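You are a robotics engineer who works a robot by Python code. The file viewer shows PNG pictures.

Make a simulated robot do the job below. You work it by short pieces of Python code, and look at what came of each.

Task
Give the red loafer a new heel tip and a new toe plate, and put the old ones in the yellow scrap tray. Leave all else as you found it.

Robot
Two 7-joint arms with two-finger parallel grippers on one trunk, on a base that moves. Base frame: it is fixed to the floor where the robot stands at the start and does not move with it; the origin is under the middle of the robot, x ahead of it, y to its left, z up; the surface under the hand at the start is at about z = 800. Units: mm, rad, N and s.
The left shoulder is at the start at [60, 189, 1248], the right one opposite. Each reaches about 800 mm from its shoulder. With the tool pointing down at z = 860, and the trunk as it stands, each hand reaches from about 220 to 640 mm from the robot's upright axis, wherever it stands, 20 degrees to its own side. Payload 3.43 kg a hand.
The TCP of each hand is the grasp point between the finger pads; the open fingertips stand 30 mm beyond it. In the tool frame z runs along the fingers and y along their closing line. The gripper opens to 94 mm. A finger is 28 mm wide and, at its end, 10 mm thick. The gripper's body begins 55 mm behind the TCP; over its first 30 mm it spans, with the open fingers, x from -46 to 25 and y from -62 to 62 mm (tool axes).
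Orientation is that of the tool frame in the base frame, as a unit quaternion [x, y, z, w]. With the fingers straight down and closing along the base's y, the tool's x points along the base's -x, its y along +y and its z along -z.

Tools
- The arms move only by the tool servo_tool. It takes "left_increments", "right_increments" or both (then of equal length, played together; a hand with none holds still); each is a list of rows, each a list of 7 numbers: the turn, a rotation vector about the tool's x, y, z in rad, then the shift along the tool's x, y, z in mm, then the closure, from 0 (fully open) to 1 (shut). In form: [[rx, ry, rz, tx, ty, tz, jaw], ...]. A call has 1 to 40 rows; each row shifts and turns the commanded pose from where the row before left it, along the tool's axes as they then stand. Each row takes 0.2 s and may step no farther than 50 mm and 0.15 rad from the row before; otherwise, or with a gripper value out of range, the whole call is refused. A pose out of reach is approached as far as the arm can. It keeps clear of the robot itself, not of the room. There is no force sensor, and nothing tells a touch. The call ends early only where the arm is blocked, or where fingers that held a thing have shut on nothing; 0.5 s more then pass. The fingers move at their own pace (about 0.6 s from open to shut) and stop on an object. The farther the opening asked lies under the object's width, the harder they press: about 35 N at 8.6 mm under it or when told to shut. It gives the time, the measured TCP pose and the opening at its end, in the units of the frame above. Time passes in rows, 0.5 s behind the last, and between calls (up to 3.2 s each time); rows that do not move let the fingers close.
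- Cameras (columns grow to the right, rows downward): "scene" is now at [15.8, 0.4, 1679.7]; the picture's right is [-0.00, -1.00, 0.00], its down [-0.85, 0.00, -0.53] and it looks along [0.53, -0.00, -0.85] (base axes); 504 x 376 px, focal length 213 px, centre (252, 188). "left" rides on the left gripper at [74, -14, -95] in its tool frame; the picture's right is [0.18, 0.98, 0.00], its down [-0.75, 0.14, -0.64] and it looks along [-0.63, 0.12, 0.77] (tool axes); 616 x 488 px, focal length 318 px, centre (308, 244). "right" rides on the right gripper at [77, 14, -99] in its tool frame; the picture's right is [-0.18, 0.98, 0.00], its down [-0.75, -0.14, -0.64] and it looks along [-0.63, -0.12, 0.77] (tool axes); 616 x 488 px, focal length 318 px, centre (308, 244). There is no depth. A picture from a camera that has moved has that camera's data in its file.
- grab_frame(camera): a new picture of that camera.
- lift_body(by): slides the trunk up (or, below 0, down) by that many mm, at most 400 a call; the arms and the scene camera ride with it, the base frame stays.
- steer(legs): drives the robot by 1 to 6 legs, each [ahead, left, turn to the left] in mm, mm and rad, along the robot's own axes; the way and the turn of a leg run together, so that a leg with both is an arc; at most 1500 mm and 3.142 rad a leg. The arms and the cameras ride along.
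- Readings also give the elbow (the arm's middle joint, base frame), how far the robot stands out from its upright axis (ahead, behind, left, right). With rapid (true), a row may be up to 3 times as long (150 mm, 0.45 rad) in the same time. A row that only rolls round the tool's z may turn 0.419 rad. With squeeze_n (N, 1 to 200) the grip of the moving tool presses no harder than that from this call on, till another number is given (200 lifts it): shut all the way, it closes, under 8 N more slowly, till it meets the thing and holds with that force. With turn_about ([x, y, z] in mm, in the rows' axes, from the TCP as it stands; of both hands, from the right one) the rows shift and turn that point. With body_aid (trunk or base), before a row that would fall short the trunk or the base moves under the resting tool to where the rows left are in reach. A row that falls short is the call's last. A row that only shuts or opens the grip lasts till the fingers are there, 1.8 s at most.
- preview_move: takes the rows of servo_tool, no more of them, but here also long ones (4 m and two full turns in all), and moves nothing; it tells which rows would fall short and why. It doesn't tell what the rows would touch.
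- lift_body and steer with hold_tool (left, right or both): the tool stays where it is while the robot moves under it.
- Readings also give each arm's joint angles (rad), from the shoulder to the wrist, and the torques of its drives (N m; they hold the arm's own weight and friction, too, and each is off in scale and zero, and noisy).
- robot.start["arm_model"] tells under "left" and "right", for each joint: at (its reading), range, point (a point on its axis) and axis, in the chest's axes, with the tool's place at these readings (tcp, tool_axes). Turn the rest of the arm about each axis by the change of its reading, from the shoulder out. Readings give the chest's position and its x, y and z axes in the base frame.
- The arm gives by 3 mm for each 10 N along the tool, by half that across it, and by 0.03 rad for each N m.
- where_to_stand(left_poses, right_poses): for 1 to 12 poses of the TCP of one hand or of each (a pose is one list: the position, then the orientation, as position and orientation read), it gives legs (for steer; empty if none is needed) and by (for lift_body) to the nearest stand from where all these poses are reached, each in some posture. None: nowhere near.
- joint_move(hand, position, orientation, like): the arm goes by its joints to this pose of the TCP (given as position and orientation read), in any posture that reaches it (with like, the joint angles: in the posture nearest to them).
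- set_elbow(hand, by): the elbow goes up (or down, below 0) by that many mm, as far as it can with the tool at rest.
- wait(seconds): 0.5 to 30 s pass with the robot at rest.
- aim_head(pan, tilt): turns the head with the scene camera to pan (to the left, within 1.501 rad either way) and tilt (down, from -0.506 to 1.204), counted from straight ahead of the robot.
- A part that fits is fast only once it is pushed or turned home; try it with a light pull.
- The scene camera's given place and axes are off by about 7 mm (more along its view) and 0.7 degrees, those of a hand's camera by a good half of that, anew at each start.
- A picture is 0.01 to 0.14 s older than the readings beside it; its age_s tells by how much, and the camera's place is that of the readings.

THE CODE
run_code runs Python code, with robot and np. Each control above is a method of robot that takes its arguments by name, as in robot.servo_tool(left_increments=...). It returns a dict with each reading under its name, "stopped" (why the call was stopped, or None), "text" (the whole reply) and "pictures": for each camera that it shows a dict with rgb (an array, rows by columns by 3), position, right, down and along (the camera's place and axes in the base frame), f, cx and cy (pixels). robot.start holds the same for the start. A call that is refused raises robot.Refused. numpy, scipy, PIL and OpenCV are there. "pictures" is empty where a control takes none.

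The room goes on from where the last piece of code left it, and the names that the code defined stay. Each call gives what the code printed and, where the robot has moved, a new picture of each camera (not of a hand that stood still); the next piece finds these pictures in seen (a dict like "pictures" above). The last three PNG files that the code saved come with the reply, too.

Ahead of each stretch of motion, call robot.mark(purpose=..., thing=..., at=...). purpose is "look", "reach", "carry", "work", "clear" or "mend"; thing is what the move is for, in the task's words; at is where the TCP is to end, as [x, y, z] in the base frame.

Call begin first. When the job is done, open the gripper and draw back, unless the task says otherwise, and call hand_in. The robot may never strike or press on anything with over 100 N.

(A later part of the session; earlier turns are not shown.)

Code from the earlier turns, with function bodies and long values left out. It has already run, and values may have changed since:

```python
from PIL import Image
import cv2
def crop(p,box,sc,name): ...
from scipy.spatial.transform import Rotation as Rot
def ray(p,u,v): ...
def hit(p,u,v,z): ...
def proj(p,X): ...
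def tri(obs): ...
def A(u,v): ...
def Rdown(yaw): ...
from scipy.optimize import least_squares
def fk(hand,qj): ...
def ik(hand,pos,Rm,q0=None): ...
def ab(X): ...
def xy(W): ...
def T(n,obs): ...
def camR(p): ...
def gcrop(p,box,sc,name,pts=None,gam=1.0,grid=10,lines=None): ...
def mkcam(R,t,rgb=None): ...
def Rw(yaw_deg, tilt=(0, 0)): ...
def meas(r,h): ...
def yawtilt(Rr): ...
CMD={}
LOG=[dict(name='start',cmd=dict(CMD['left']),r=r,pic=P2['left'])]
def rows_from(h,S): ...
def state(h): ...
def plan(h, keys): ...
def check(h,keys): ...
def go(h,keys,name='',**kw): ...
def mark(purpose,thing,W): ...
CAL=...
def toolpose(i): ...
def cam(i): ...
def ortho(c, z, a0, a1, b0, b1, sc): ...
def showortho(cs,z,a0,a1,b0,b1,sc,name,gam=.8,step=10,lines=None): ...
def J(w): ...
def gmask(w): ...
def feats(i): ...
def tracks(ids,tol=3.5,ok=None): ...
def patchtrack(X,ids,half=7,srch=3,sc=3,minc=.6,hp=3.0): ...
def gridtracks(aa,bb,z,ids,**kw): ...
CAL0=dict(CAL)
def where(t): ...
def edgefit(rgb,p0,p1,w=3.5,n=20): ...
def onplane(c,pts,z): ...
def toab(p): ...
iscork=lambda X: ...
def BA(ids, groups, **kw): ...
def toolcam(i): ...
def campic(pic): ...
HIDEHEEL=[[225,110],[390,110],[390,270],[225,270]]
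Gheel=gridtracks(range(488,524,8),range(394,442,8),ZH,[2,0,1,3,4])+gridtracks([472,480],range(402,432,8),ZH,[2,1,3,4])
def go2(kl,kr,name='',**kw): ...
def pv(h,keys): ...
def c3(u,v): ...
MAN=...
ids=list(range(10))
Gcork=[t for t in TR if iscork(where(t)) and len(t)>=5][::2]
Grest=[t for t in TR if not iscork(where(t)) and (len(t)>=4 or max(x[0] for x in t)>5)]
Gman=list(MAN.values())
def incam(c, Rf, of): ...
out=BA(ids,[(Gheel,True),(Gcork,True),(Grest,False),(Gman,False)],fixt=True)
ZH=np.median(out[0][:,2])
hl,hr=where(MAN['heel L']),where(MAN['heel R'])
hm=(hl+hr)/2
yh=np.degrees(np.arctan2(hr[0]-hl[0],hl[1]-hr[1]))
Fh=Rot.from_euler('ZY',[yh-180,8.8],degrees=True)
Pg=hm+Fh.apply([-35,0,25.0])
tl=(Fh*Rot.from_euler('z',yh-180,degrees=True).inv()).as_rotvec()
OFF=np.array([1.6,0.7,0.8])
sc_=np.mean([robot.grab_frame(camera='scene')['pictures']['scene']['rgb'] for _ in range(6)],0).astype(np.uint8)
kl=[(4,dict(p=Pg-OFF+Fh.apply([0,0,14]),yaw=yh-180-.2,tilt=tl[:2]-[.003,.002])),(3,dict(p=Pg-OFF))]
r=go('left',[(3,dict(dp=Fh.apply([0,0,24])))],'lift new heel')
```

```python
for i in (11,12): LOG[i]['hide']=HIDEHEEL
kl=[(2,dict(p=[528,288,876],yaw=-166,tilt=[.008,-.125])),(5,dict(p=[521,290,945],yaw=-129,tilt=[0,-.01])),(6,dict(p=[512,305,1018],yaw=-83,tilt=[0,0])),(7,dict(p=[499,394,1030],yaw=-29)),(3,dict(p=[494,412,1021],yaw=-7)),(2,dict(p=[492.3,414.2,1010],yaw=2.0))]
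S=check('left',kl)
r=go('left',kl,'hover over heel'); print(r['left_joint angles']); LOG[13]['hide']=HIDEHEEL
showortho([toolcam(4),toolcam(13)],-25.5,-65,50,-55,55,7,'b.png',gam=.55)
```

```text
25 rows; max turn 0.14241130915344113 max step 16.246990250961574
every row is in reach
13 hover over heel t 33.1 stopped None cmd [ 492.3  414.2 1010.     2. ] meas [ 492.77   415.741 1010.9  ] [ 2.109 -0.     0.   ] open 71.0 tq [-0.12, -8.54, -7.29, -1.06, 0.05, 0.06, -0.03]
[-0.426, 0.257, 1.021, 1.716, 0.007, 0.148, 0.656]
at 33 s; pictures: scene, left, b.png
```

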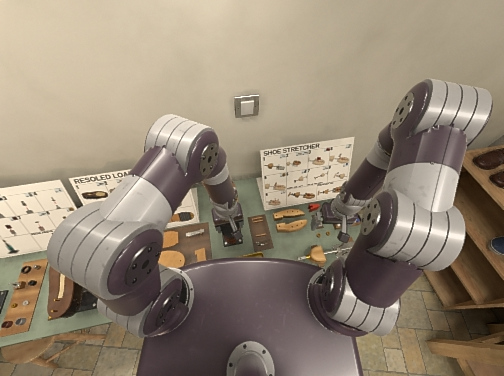

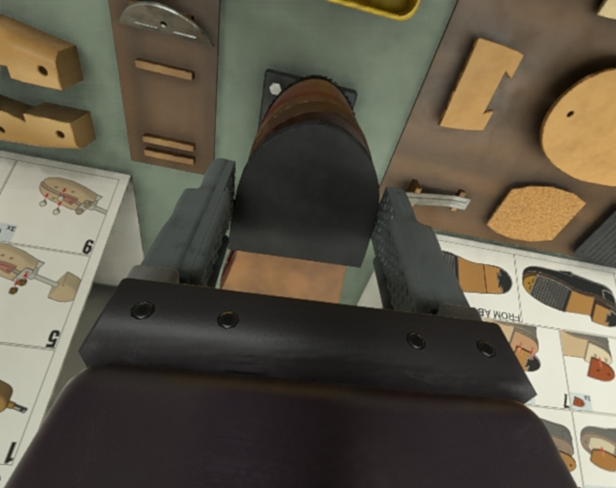

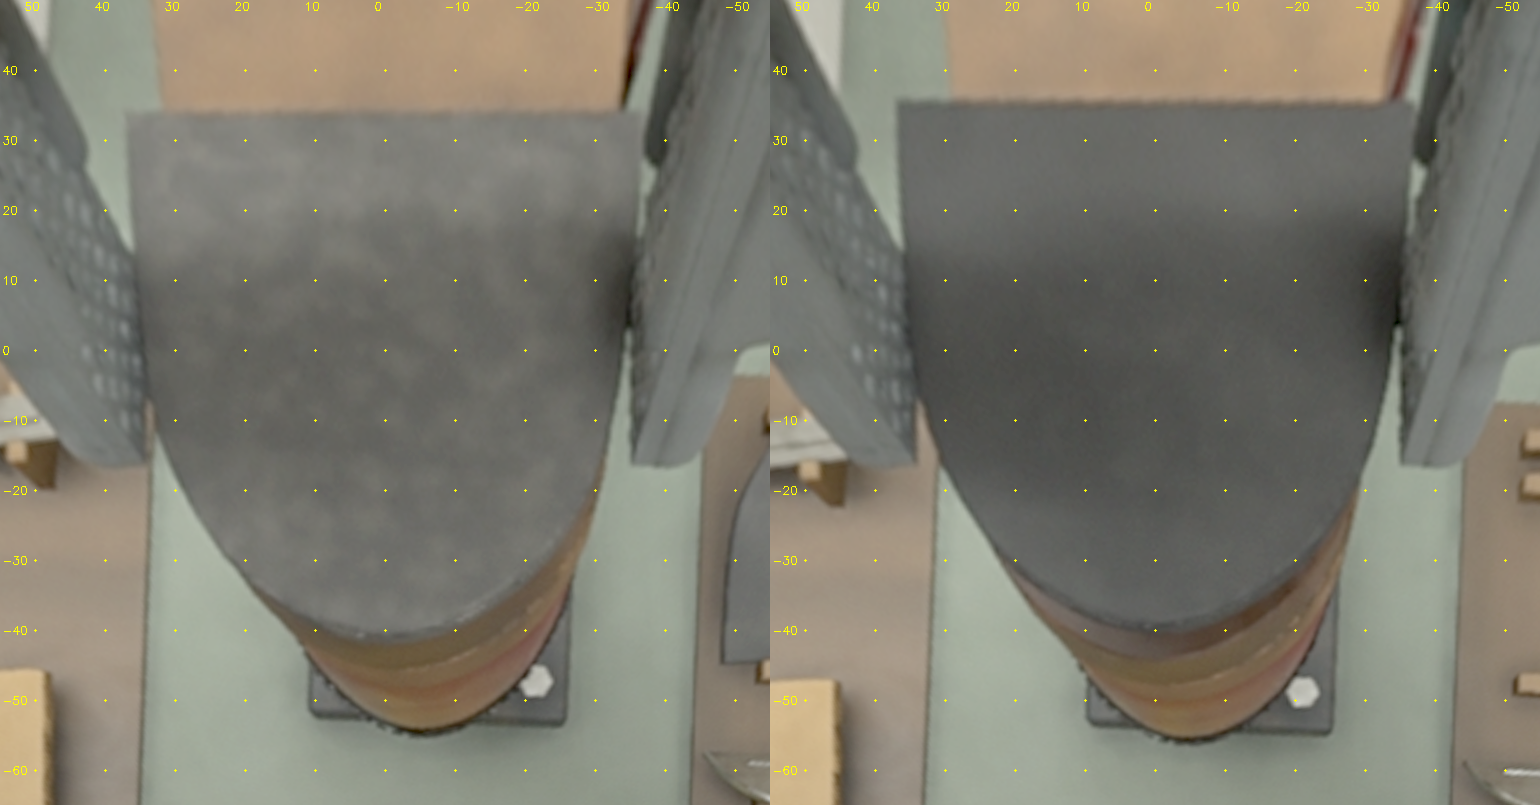

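```python
def localize(i,refs,extra=(),ok=None,commit=True,tol=5):
    T_=[t for t in tracks(list(refs)+[i],tol=tol,ok=ok)+list(extra) if any(x[0]==i for x in t) and len(t)>=3]
    X=[];U=[];Wt=[]
    for t in T_:
        ob=[(cam(j),u,v) for j,u,v in t if j!=i]; x,e=tri(ob)
        if np.abs(e).max()>.8: continue
        H=sum((np.eye(3)-np.outer(d,d))/(np.linalg.norm(x-o)/318*.2)**2 for o,d in [ray(*b_) for b_ in ob]); Cx=np.linalg.inv(H+1e-6*np.eye(3))
        c=cam(i); Jx=np.stack([(proj(c,x+1e-2*e_)-proj(c,x))/1e-2 for e_ in np.eye(3)],1)
        X.append(x);U.append([y[1:] for y in t if y[0]==i][0]); Wt.append(np.linalg.cholesky(np.linalg.inv(Jx@Cx@Jx.T+.04*np.eye(2))).T)
    X=np.array(X);U=np.array(U);Wt=np.array(Wt); c=LOG[i]['cmd']; Rc=Rw(c['yaw'],c['tilt']); pm,Rm=meas(LOG[i]['r'],'left')
    def pose(x): return c['p']+x[:3],Rot.from_rotvec(x[3:]/300)*Rc
    def f(x):
        pt,Rt=pose(x); e=np.einsum('nij,nj->ni',Wt,proj(mkcam((Rt*CAL['R']).as_matrix(),pt+Rt.apply(CAL['t'])),X)-U).ravel()
        return np.r_[e,(pt-pm)/.9,(Rt*Rm.inv()).as_rotvec()/.002]
    x0=np.r_[pm-c['p'],300*(Rm*Rc.inv()).as_rotvec()]
    sol=least_squares(f,x0,loss='soft_l1'); sol=least_squares(f,sol.x,loss='cauchy',f_scale=1.5)
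    sd=np.sqrt(np.diag(np.linalg.inv(sol.jac.T@sol.jac)))
    if commit: LOG[i]['fit']=pose(sol.x)
    print(i,'n',len(X),'hi',(X[:,2]>880).sum(),'med',np.median(abs(sol.fun)).round(2),'pose',pose(sol.x)[0],np.array(yawtilt(pose(sol.x)[1])),'fit-cmd',sol.x[:3],sol.x[3:]/300,'sd',sd[:3].round(2))
def soletr(i): return gridtracks([572,582],range(404,436,10),951,[2,0,1,3,4,5,i],half=8,srch=3,hp=4,minc=.8)
localize(13,[0,1,2,3,4,5],soletr(13)); localize(4,[0,1,2,3,5],commit=False)
def heeledges(i,c=None,z=-25.5,a0=35):
    c=toolcam(i) if c is None else c
    def ed(p0,p1): return onplane(c,edgefit(c['rgb'],proj(c,[*p0,z]),proj(c,[*p1,z]),w=4,n=16),z)
    F=ed((a0,26),(a0,-28)); k,m=np.polyfit(F[:,1],F[:,0],1)
    Lf=ed((a0-4,36.4),(a0-14,36)); Rg=ed((a0-2.5,-36.2),(a0-8,-36))
    Lb=ed((a0-51,30.8),(a0-58,27.5))
    print(i,'front',round(m,2),'yaw',round(-np.degrees(k),2),'left',Lf.mean(0)[:2],'right',np.median(Rg,0)[:2],'leftback',Lb.mean(0)[:2])
for i,a0 in ((3,33.5),(4,34),(10,34.5),(11,35.7),(12,35.7),(13,35.5)): heeledges(i,a0=a0)
```

```text
13 n 339 hi 18 med 0.36 pose [ 493.726  415.412 1010.333] [ 2.336 -0.002 -0.003] fit-cmd [1.426 1.212 0.333] [-0.002 -0.003  0.006] sd [0.14 0.11 0.08]
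4 n 297 hi 2 med 0.37 pose [494.848 414.273 996.454] [2.118 0.003 0.002] fit-cmd [ 0.848 -0.227  0.454] [0.003 0.002 0.   ] sd [0.13 0.11 0.08]
3 front 33.6 yaw 0.18 left [24.417 36.083] right [ 28.31  -37.213] leftback [-20.714  28.211]
4 front 34.14 yaw 0.21 left [25.073 36.763] right [ 28.793 -37.145] leftback [-20.419  28.799]
10 front 35.17 yaw 0.4 left [25.577 36.783] right [ 29.281 -36.822] leftback [-19.86   28.633]
11 front 36.28 yaw 1.05 left [26.79  36.833] right [ 30.544 -37.638] leftback [-18.696  28.74 ]
12 front 35.76 yaw -0.04 left [26.774 36.764] right [ 30.5  -37.03] leftback [-18.934  29.408]
13 front 35.67 yaw -0.14 left [26.585 36.811] right [ 30.287 -37.039] leftback [-19.026  29.103]
at 33 s; pictures: none, as the robot has not moved
```

```python
r=go('left',[(3,dict(p=[491.9,413.5,1002.5],yaw=2.15,tilt=[.001,.002]))],'just above pins'); LOG[14]['hide']=HIDEHEEL
localize(14,[0,1,2,3,4,5],soletr(14)); heeledges(14,a0=35.6)
for i in (1,2,3,4,14):
    c=incam(cam(i),Rot.from_euler('z',2.3,degrees=True),np.array([494,414.4,(ZH if i<14 else toolpose(i)[0][2]-25.55)])); heeledges(i,c,0,35)
```

```text
14 just above pins t 34.1 stopped None cmd [ 491.9   413.5  1002.5     2.15] meas [ 492.323  415.006 1002.8  ] [1.996 0.002 0.   ] open 71.0 tq [0.51, -9.71, -6.45, -0.71, -0.02, -0.07, -0.09]
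14 n 327 hi 13 med 0.37 pose [ 493.236  413.615 1002.798] [2.059 0.002 0.003] fit-cmd [1.336 0.115 0.298] [ 0.001  0.001 -0.002] sd [0.11 0.07 0.06]
14 front 35.68 yaw -0.09 left [26.684 36.806] right [ 30.386 -37.027] leftback [-19.029  29.396]
1 front 35.15 yaw -0.48 left [26.014 36.837] right [ 29.781 -36.806] leftback [-19.542  29.177]
2 front 35.08 yaw -0.35 left [26.04  36.789] right [ 29.772 -36.608] leftback [-19.535  29.137]
3 front 34.88 yaw -0.17 left [26.084 36.827] right [ 29.772 -36.712] leftback [-19.509  29.056]
4 front 34.85 yaw -0.12 left [26.1   36.888] right [ 29.786 -37.051] leftback [-19.522  29.093]
14 front 34.8 yaw -0.49 left [25.902 36.019] right [ 29.839 -37.71 ] leftback [-19.462  28.926]
at 34 s; pictures: scene, left
```

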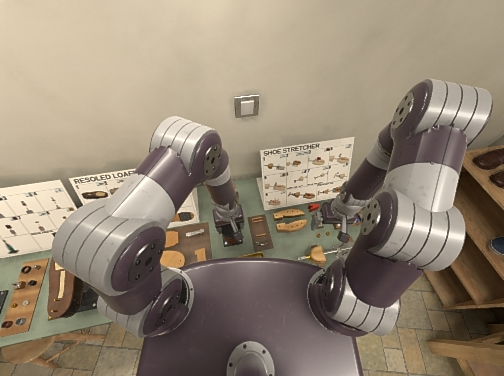

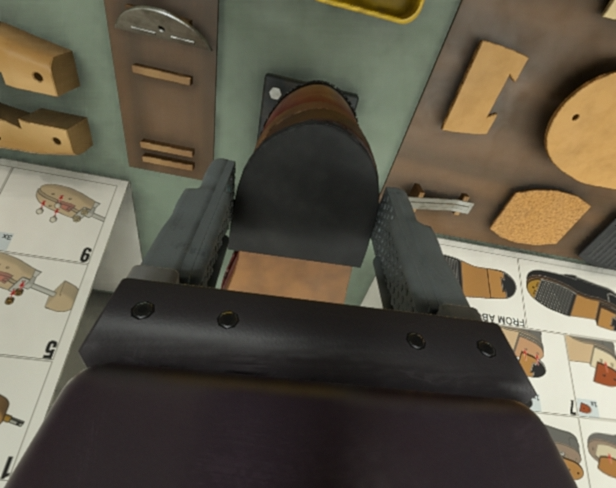

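```python
mark('work','new heel tip',[493.3,414.3,996])
r=go('left',[(2,dict(p=[491.95,413.95,999.5],yaw=2.4)),(4,dict(p=[491.95,413.95,991]))],'press heel'); LOG[15]['hide']=HIDEHEEL
localize(15,[0,1,2,3,4,5],soletr(15)); heeledges(15,a0=35.6)
def seatcam(i): return incam(cam(i),Rot.from_euler('z',2.3,degrees=True),np.array([494,414.4,ZH]))
heeledges(15,seatcam(15),0,35)
showortho([seatcam(4),seatcam(15)],0,-65,50,-55,55,7,'b.png',gam=.55)
```

```text
15 press heel t 35.5 stopped None cmd [491.95 413.95 991.     2.4 ] meas [492.875 416.004 996.2  ] [ 2.468  0.005 -0.003] open 71.1 tq [-0.51, -5.25, -4.58, -0.9, 0.15, -0.36, -0.08]
15 n 306 hi 11 med 0.35 pose [493.172 414.861 997.268] [ 2.5    0.002 -0.002] fit-cmd [1.222 0.911 6.268] [ 0.001 -0.004  0.002] sd [0.13 0.11 0.08]
15 front 35.7 yaw -0.08 left [26.684 36.806] right [ 30.389 -37.084] leftback [-18.92   29.089]
15 front 35.8 yaw 0.04 left [26.313 37.805] right [ 29.748 -36.591] leftback [-19.724  29.658]
at 36 s; pictures: scene, left, b.png
```

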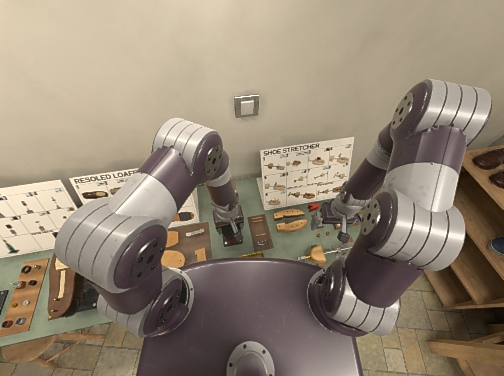

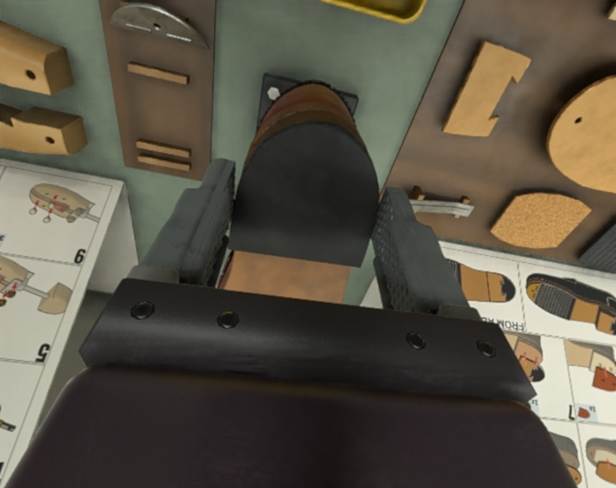

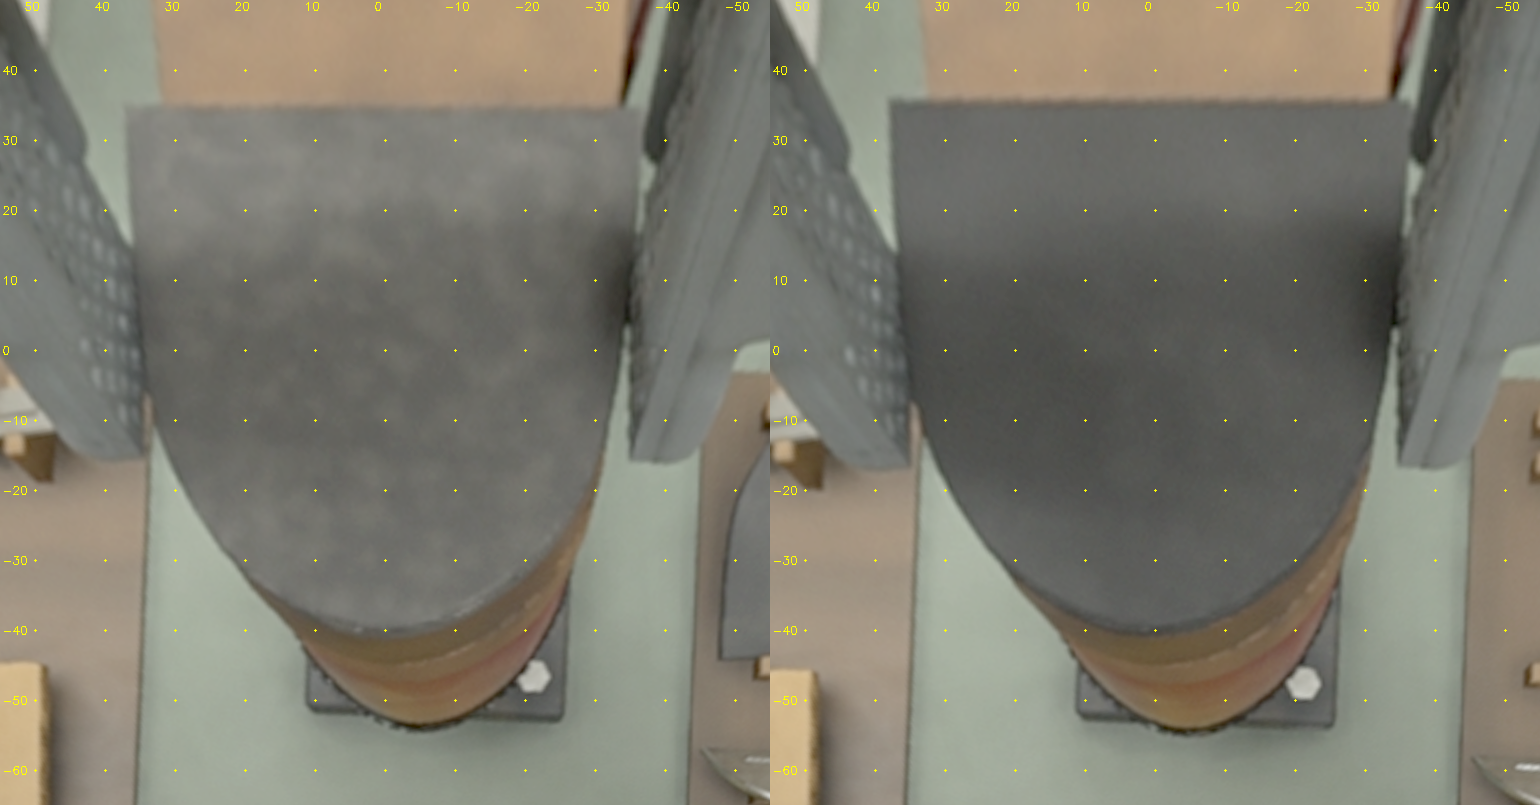

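```python
r=go('left',[(3,dict(p=[491.9,413.5,986.8],yaw=2.3))],'press heel more'); LOG[16]['hide']=HIDEHEEL
localize(16,[0,1,2,3,4,5],soletr(16)); heeledges(16,a0=35.6)
heeledges(16,seatcam(16),0,35)
showortho([seatcam(4),seatcam(16)],0,-65,50,-55,55,7,'b.png',gam=.55)
```

```text
16 press heel more t 36.3 stopped None cmd [491.9 413.5 986.8   2.3] meas [492.848 415.558 995.3  ] [ 2.467  0.001 -0.004] open 71.0 tq [0.03, -3.61, -2.9, -0.91, 0.44, -0.77, -0.19]
16 n 270 hi 3 med 0.36 pose [493.488 414.727 996.056] [ 2.495  0.001 -0.004] fit-cmd [1.588 1.227 9.256] [ 0.    -0.006  0.003] sd [0.14 0.06 0.09]
16 front 35.67 yaw -0.06 left [26.698 36.866] right [ 30.398 -37.256] leftback [-18.921  29.091]
16 front 35.1 yaw 0.09 left [26.195 37.27 ] right [ 29.755 -36.712] leftback [-19.589  29.28 ]
at 36 s; pictures: scene, b.png
```

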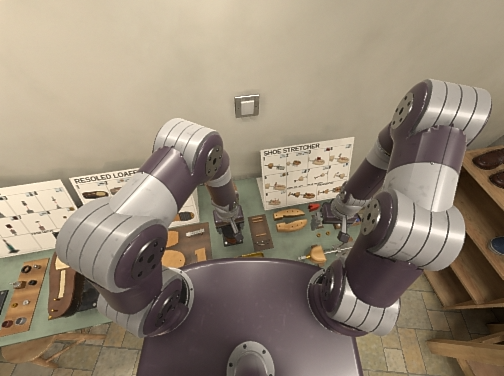

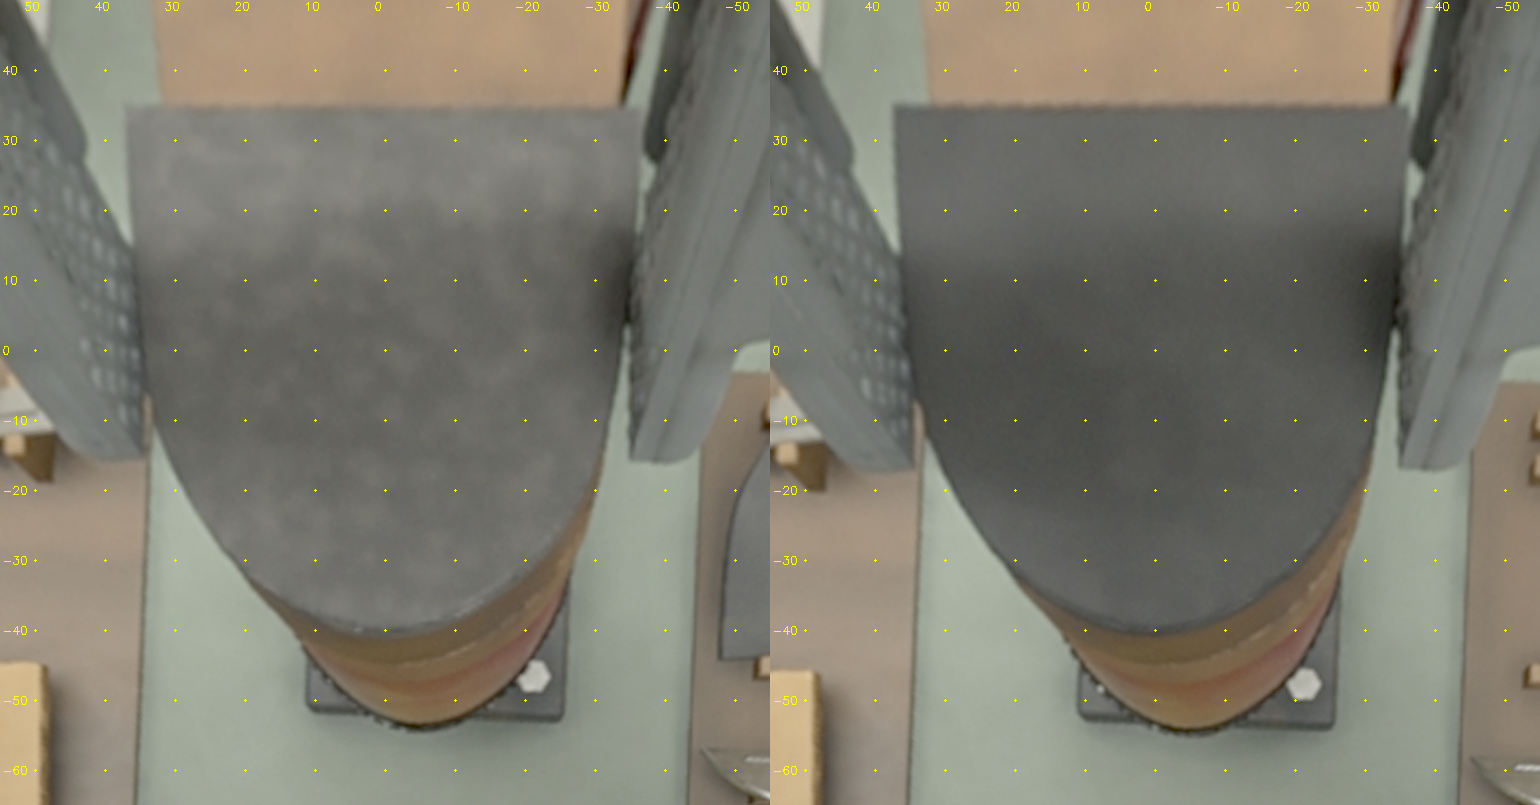

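```python
r=go('left',[(4,dict(p=[492.0,413.7,997.6]))],'light pull'); LOG[17]['hide']=HIDEHEEL
localize(17,[0,1,2,3,4,5],soletr(17)); heeledges(17,a0=35.6)
heeledges(17,seatcam(17),0,35)
showortho([seatcam(4),seatcam(17)],0,-65,50,-55,55,7,'b.png',gam=.55)
```

```text
17 light pull t 37.4 stopped None cmd [492.  413.7 997.6   2.3] meas [493.702 414.835 996.5  ] [2.58  0.001 0.006] open 70.8 tq [0.15, -10.22, -7.55, -1.08, -0.12, -0.12, -0.18]
17 n 288 hi 8 med 0.39 pose [493.62  413.931 996.895] [2.761 0.002 0.004] fit-cmd [ 1.62   0.231 -0.705] [0.001 0.002 0.008] sd [0.09 0.11 0.06]
17 front 35.79 yaw -0.17 left [26.703 36.889] right [ 30.394 -37.188] leftback [-18.902  29.038]
17 front 35.62 yaw 0.2 left [26.1   36.866] right [ 29.793 -37.394] leftback [-19.37   28.658]
at 37 s; pictures: scene, b.png
```

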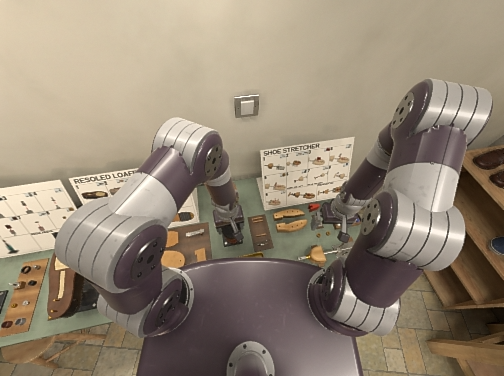

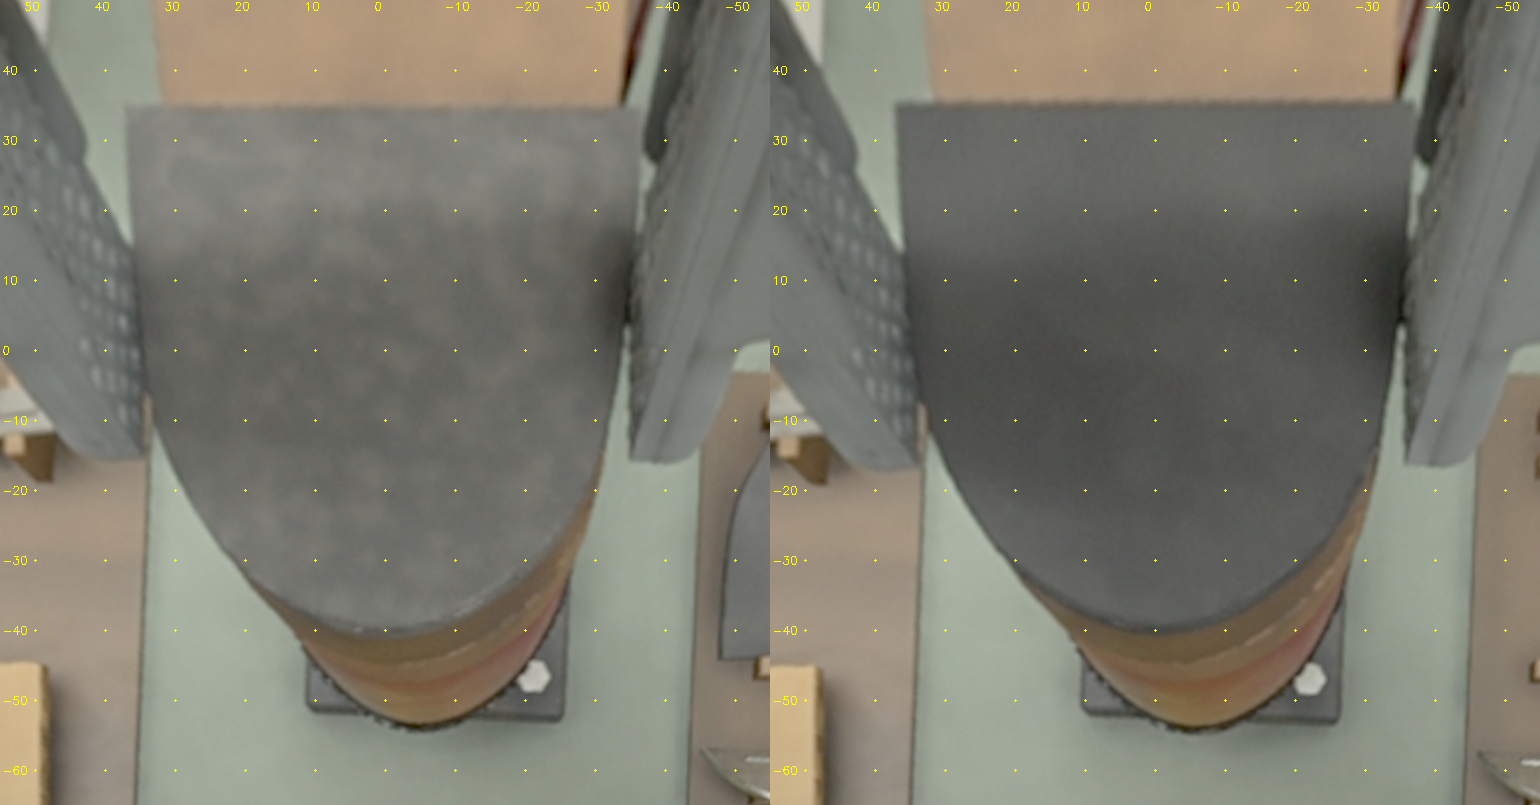

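```python
r=go('left',[(2,dict(p=[492.0,413.9,999.0]))],'light pull 2'); LOG[18]['hide']=HIDEHEEL
localize(18,[0,1,2,3,4,5],soletr(18)); heeledges(18,a0=35.6)
heeledges(18,seatcam(18),0,35)
```

```text
18 light pull 2 t 38.0 stopped None cmd [492.  413.9 999.    2.3] meas [493.334 414.678 998.2  ] [2.692 0.002 0.009] open 70.8 tq [0.37, -10.48, -7.79, -0.53, -0.09, 0.19, -0.12]
18 n 313 hi 8 med 0.36 pose [493.826 414.064 997.978] [2.648 0.002 0.007] fit-cmd [ 1.826  0.164 -1.022] [0.001 0.005 0.006] sd [0.12 0.1  0.08]
18 front 35.74 yaw -0.17 left [26.7   36.875] right [ 30.393 -37.205] leftback [-18.9    29.031]
18 front 36.58 yaw 0.06 left [26.197 37.31 ] right [ 29.795 -37.317] leftback [-19.414  28.786]
at 38 s; pictures: scene
```

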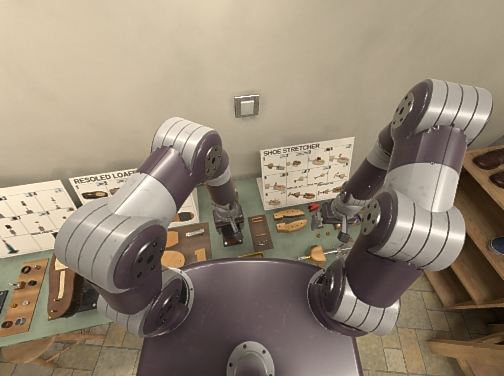

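```python
for i in (1,2,3,4,5,13,14,15,16,17,18):
    c=cam(i)
    def ed(p0,p1,z): return onplane(c,edgefit(c['rgb'],proj(c,[*p0,z]),proj(c,[*p1,z]),w=4,n=12),z).mean(0)[:2]
    print(i,'sole left',ed((562,451),(575,452),951))
for i in (15,16,17,18):
    T_=gridtracks([565,575],range(400,440,10),951,[4,i],half=7,srch=3,hp=4,minc=.7)
    print(i,len(T_),np.median([hit(cam(i),*t[1][1:],951)-hit(cam(4),*t[0][1:],951) for t in T_],0))
ims=[]
for i in (4,16,18):
    gcrop(LOG[i]['pic'],(255,70,365,155),5,'t.png',gam=.5,grid=0); ims.append(np.array(Image.open('t.png')))
Image.fromarray(np.hstack(ims)).save('t.png')
```

```text
1 sole left [568.396 450.745]
2 sole left [568.46  451.767]
3 sole left [568.436 451.556]
4 sole left [568.5   451.918]
5 sole left [568.412 451.345]
13 sole left [568.36  450.996]
14 sole left [568.581 452.402]
15 sole left [568.552 452.184]
16 sole left [568.335 451.033]
17 sole left [568.476 451.778]
18 sole left [568.319 450.917]
15 8 [-0.163  0.366  0.   ]
16 8 [-0.089  0.093  0.   ]
17 8 [ 0.111 -0.323  0.   ]
18 8 [ 1.054 -0.158  0.   ]
at 38 s; pictures: t.png
```

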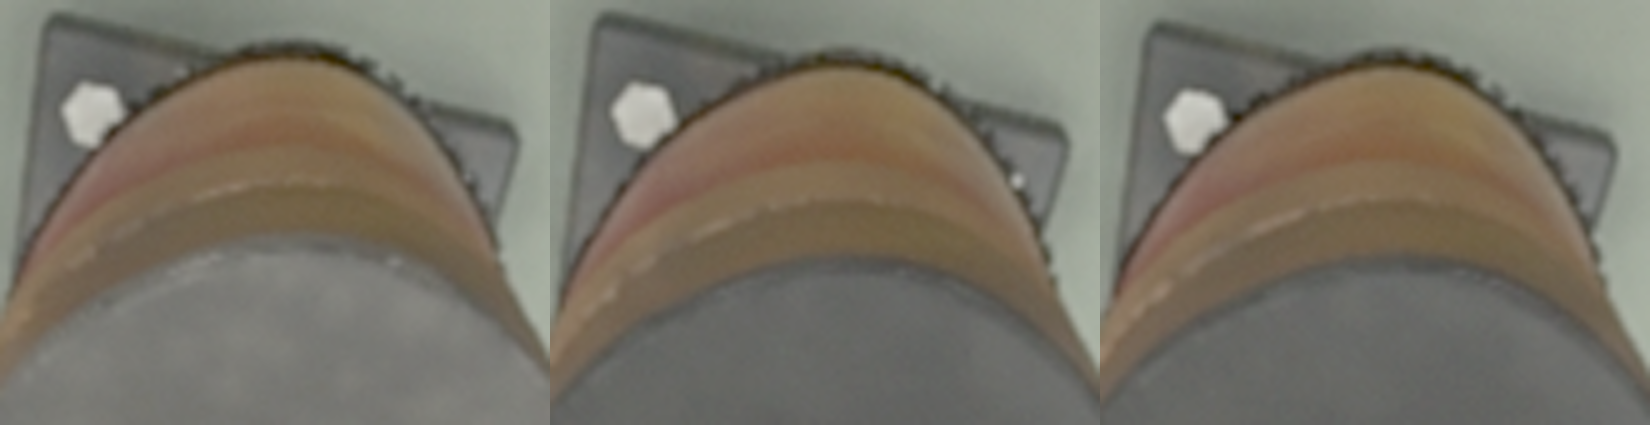

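```python
def imshift(i,j,box):
    f=lambda k: cv2.GaussianBlur(cv2.cvtColor(LOG[k]['pic']['rgb'],cv2.COLOR_RGB2GRAY).astype(np.float32),(0,0),.7)
    A_,B_=f(i),f(j); A_=A_-cv2.GaussianBlur(A_,(0,0),4); B_=B_-cv2.GaussianBlur(B_,(0,0),4)
    W=np.array([[1,0,box[0]],[0,1,box[1]]],np.float32)
    cc,W=cv2.findTransformECC(A_[box[1]:box[3],box[0]:box[2]].copy(),B_,W,cv2.MOTION_TRANSLATION,(3,100,1e-5),None,1)
    return round(cc,2),(W[:,2]-box[:2]).round(2)
for j in (15,17,18):
    print(j,'sole',imshift(16,j,(245,272,330,285)),'sole edge',imshift(16,j,(335,275,355,295)),'heel back',imshift(16,j,(290,97,335,114)),'collar',imshift(16,j,(312,74,330,88)),'bolt',imshift(16,j,(260,70,280,92)),'cork',imshift(16,j,(510,195,570,240)))
print('shoe now vs before the old tip was pulled:')
for i in (5,13,14):
    T_=gridtracks([575,585],range(400,440,10),951,[2,i],half=7,srch=3,hp=4,minc=.7)
    print(i,len(T_),np.median([hit(cam(i),*t[1][1:],951)-hit(cam(2),*t[0][1:],951) for t in T_],0))
```

```text
15 sole (0.93, array([-0.07, -0.76])) sole edge (0.92, array([-0.18, -0.53])) heel back (0.97, array([ 0.02, -0.04])) collar (0.99, array([0.15, 0.25])) bolt (0.98, array([-0.25,  0.32])) cork (0.99, array([-1.27, -0.11]))
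17 sole (0.95, array([-0.07,  0.21])) sole edge (0.93, array([0.08, 0.5 ])) heel back (0.95, array([0.61, 0.12])) collar (0.98, array([0.08, 0.37])) bolt (0.99, array([0.84, 1.42])) cork (0.99, array([-1.4 ,  1.95]))
18 sole (0.94, array([0.02, 0.14])) sole edge (0.94, array([0.12, 0.23])) heel back (0.96, array([0.35, 0.09])) collar (0.99, array([-0.2 , -0.07])) bolt (0.99, array([0.42, 1.42])) cork (0.99, array([-1.99,  1.07]))
shoe now vs before the old tip was pulled:
numpy/_core/fromnumeric.py:3860: RuntimeWarning: Mean of empty slice.
  return _methods._mean(a, axis=axis, dtype=dtype,
numpy/_core/_methods.py:144: RuntimeWarning: invalid value encountered in scalar divide
  ret = ret.dtype.type(ret / rcount)
5 0 nan
13 8 [1.599 1.354 0.   ]
14 4 [1.821 1.697 0.   ]
at 38 s; pictures: none, as the robot has not moved
```

```python
mark('clear','new heel tip',[505,415,1022])
r=go('left',[(2,dict(p=[491.9,413.8,995.4])),(2,dict(jaw=J(84))),(3,dict(p=[503,414,1022],yaw=8))],'let go heel')
mark('reach','old toe plate',[712,423,1012])
kl=[(2,dict(p=[520,415,1032],yaw=18,jaw=J(80))),(8,dict(p=[688,419,1030],yaw=81,jaw=J(50))),(2,dict(p=[708,419,1022],yaw=92.3,jaw=J(48)))]
S=check('left',kl)
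r=go('left',kl,'hover toe'); print(r['text'])
```

```text
19 let go heel t 40.6 stopped None cmd [ 503.  414. 1022.    8.] meas [ 504.377  415.82  1023.6  ] [7.912 0.002 0.009] open 83.8 tq [-0.1, -9.82, -7.28, -1.11, -0.1, -0.04, 0.02]
12 rows; max turn 0.1524260801669114 max step 25.36561087653877
every row is in reach
Traceback (most recent call last):
  File "code47", line 7, in <module>
    r=go('left',kl,'hover toe'); print(r['text'])
  File "code11", line 40, in go
    r=robot.servo_tool(**{h+'_increments':rows},**kw)
Refused: row 6 steps farther than a row can; nothing moved
at 41 s; pictures: scene, left
```

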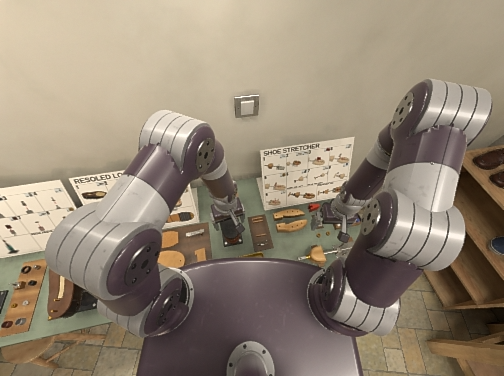

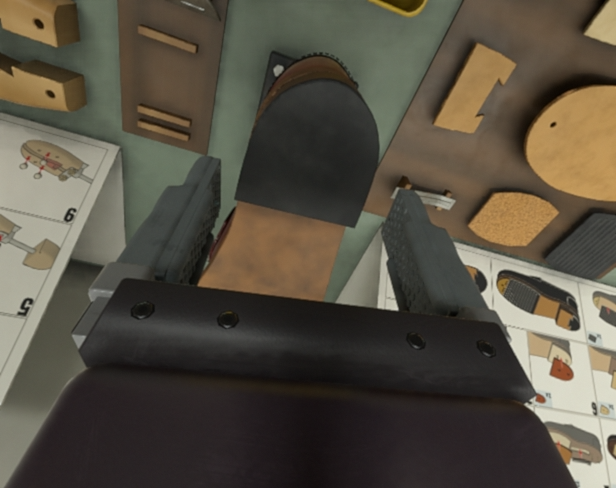

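```python
localize(19,[0,1,2,3,4,5]); heeledges(19,seatcam(19),0,35); heeledges(2,seatcam(2),0,35)
showortho([seatcam(2),seatcam(19)],0,-65,90,-55,55,6,'b.png',gam=.55)
kl=[(2,dict(p=[525,415,1032],yaw=18,jaw=J(80))),(4,dict(p=[630,418,1034],yaw=47,jaw=J(66))),(2,dict(p=[660,419,1032],yaw=56,jaw=J(64)))]
S=check('left',kl)
r=go('left',kl,'way to toe')
```

```text
19 n 266 hi 5 med 0.39 pose [ 504.712  414.864 1022.668] [8.107 0.004 0.008] fit-cmd [1.712 0.864 0.668] [0.003 0.006 0.002] sd [0.19 0.15 0.09]
19 front 34.8 yaw -0.04 left [26.075 36.932] right [ 29.735 -36.401] leftback [-19.544  29.172]
2 front 35.08 yaw -0.35 left [26.04  36.789] right [ 29.772 -36.608] leftback [-19.535  29.137]
8 rows; max turn 0.1381403973977678 max step 30.3148309962949
every row is in reach
20 way to toe t 42.8 stopped None cmd [ 660.  419. 1032.   56.] meas [ 662.575  420.63  1032.1  ] [56.082  0.004  0.008] open 62.8 tq [0.35, -12.95, -9.35, -3.35, -0.03, 0.1, -0.04]
at 43 s; pictures: scene, left, b.png
```

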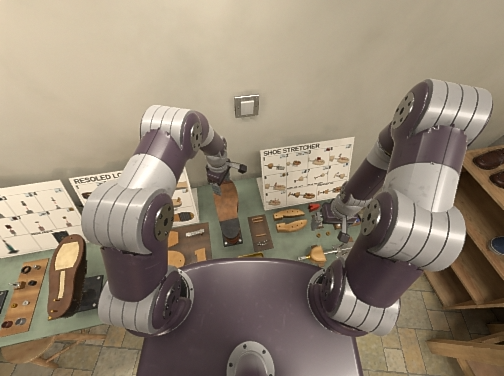

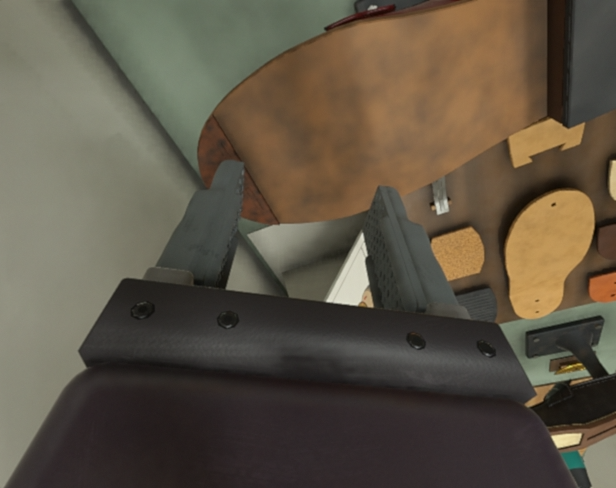

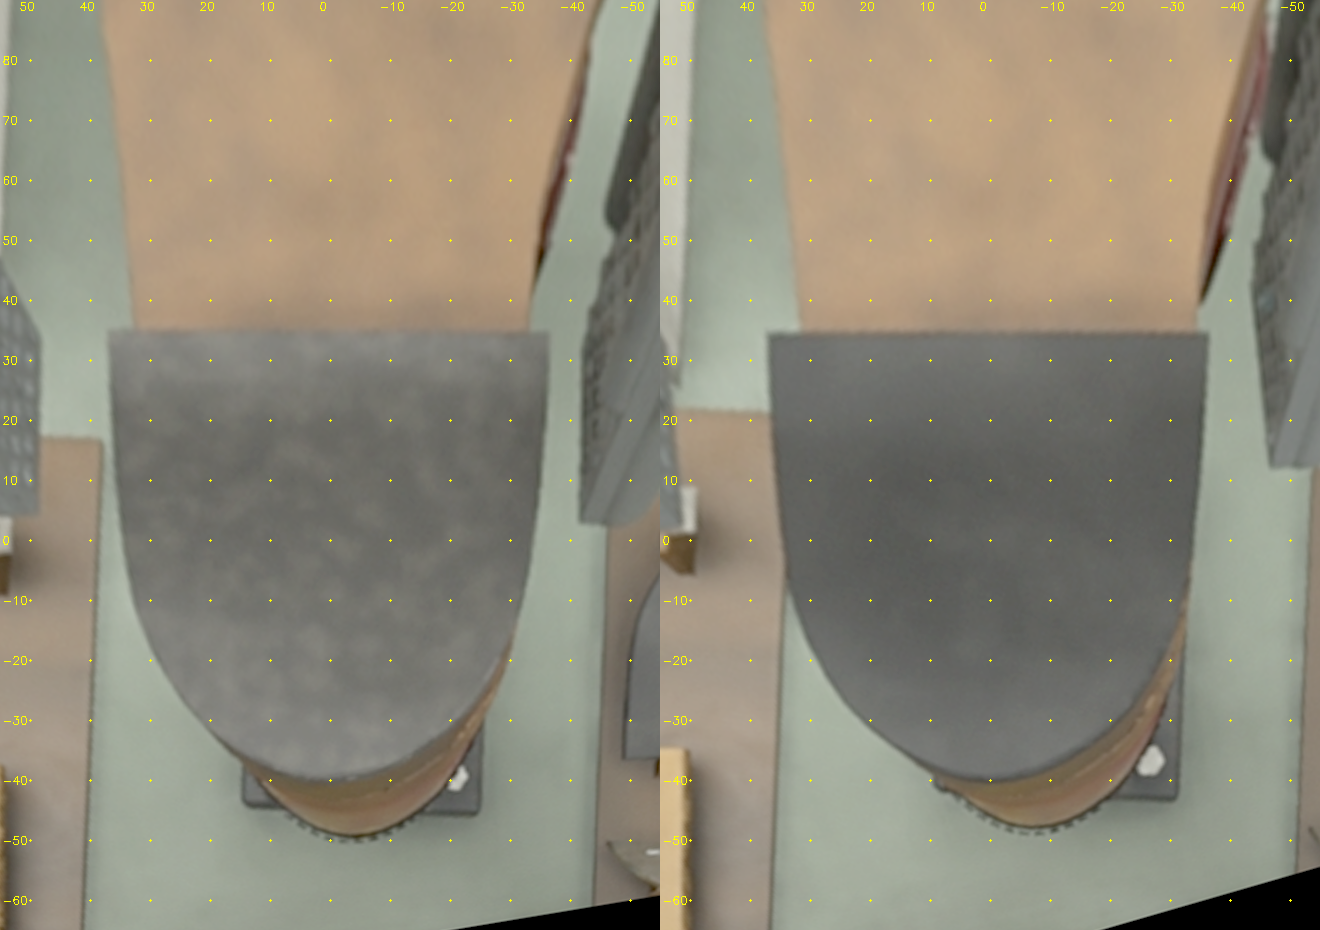

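```python
localize(20,[0,1,2,3,4,5,19],tol=6)
gcrop(LOG[20]['pic'],(185,95,305,240),7,'a.png',gam=.55)
gcrop(LOG[20]['pic'],(530,0,616,135),7,'c.png',gam=.55)
showortho([cam(20)],951,630,750,365,485,7,'b.png',gam=.55)
```

```text
20 n 30 hi 0 med 0.65 pose [ 663.104  419.264 1032.22 ] [56.13   0.004  0.008] fit-cmd [3.104 0.264 0.22 ] [0.003 0.006 0.002] sd [0.61 0.75 0.75]
at 43 s; pictures: a.png, c.png, b.png
```

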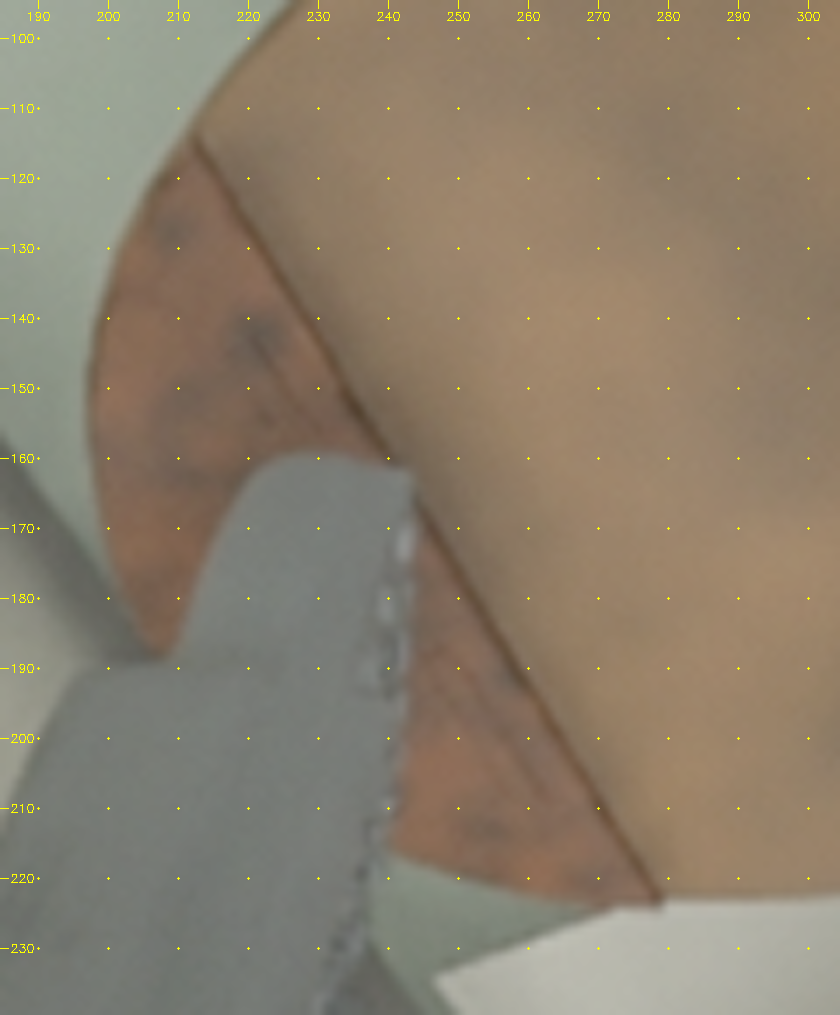

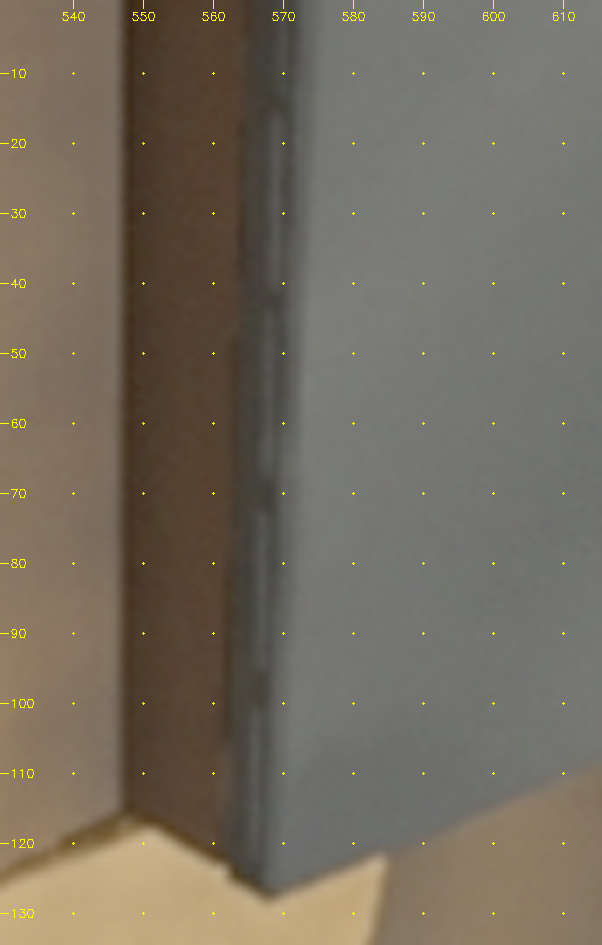

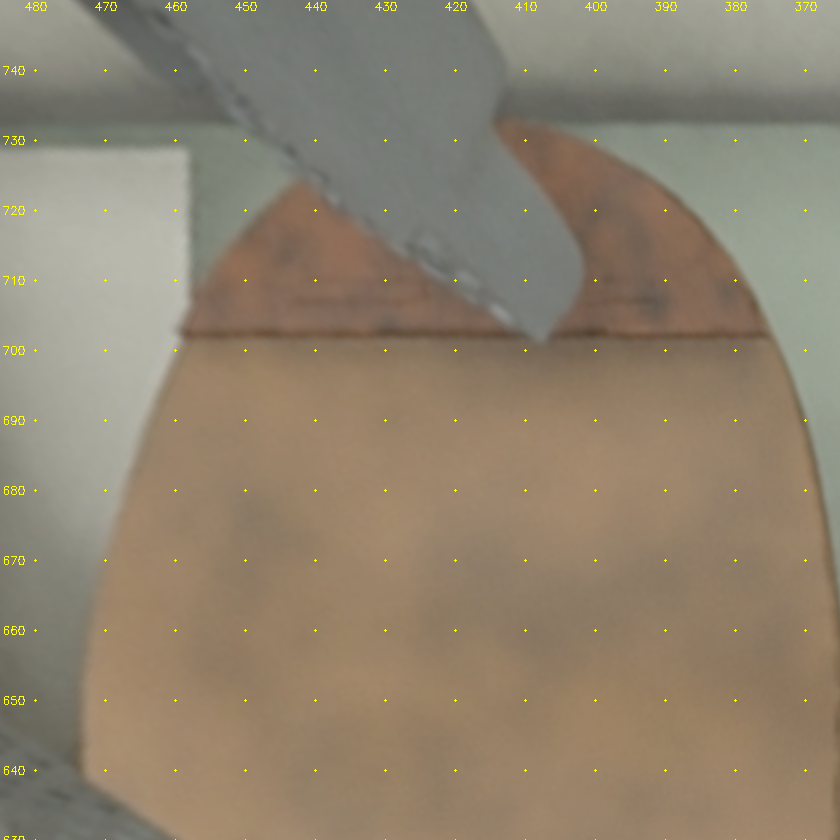

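```python
# the readings show a small lasting tilt since the press: take it into the bookkeeping
CMD['left']['tilt']=np.array([0.003,0.007]); CMD['left']['p']=CMD['left']['p']+[0.6,0.3,0]
for i in (19,20): LOG[i]['cmd']=dict(LOG[i]['cmd'],tilt=np.array([0.003,0.007]),p=LOG[i]['cmd']['p']+[0.6,0.3,0])
kl=[(6,dict(p=[706,409,1024],yaw=89.7,tilt=[-.001,-.001],jaw=J(52)))]
S=check('left',kl)
r=go('left',kl,'hover toe'); print(r['text'])
gcrop(LOG[21]['pic'],(240,85,380,245),6,'a.png',gam=.55)
```

```text
6 rows; max turn 0.14161377808431883 max step 11.371655887036344
every row is in reach
21 hover toe t 44.6 stopped None cmd [ 706.   409.  1024.    89.7] meas [ 706.353  410.127 1024.9  ] [89.69  -0.004 -0.002] open 52.2 tq [0.27, -15.11, -8.92, -3.53, 0.02, 0.0, -0.06]
t: 44.6
left_position: [810.8, 98.7, 1024.9]
left_orientation: [-0.548, 0.836, -0.002, -0.001]
left_opening: 52.2
left_joint angles: [-0.166, 0.768, 0.613, 1.101, 0.007, 0.653, 1.929]
left_joint torques: [0.27, -15.11, -8.92, -3.53, 0.02, 0.0, -0.06]
left_elbow: [669.8, 234.6, 1423.8]
right_position: [409.8, -89.1, 1051.7]
right_orientation: [0.298, 0.955, 0.0, -0.002]
right_opening: 93.9
right_joint angles: [0.332, 0.468, 0.417, 2.255, -0.258, 0.0, -0.075]
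right_joint torques: [1.13, -8.81, -6.2, -0.34, -0.08, 0.02, -0.11]
right_elbow: [388.4, -58.2, 1527.4]
left joints allow a turn about the tool's z of: [4.887, -1.047]
trunk travel left (down, up): [-886.0, 104.0]
robot x, y, heading: [315.3, 307.5, -0.61]
stands out: [575.0, 265.0, 265.0, 334.0]
chest position: [320.6, 303.9, 1312.1]
chest axes: [[0.8217, -0.5699, -0.0019], [0.5699, 0.8217, 0.0006], [0.0012, -0.0015, 1.0]]
head pan, tilt: [-0.003, 1.009]
at 45 s; pictures: scene, left, a.png
```

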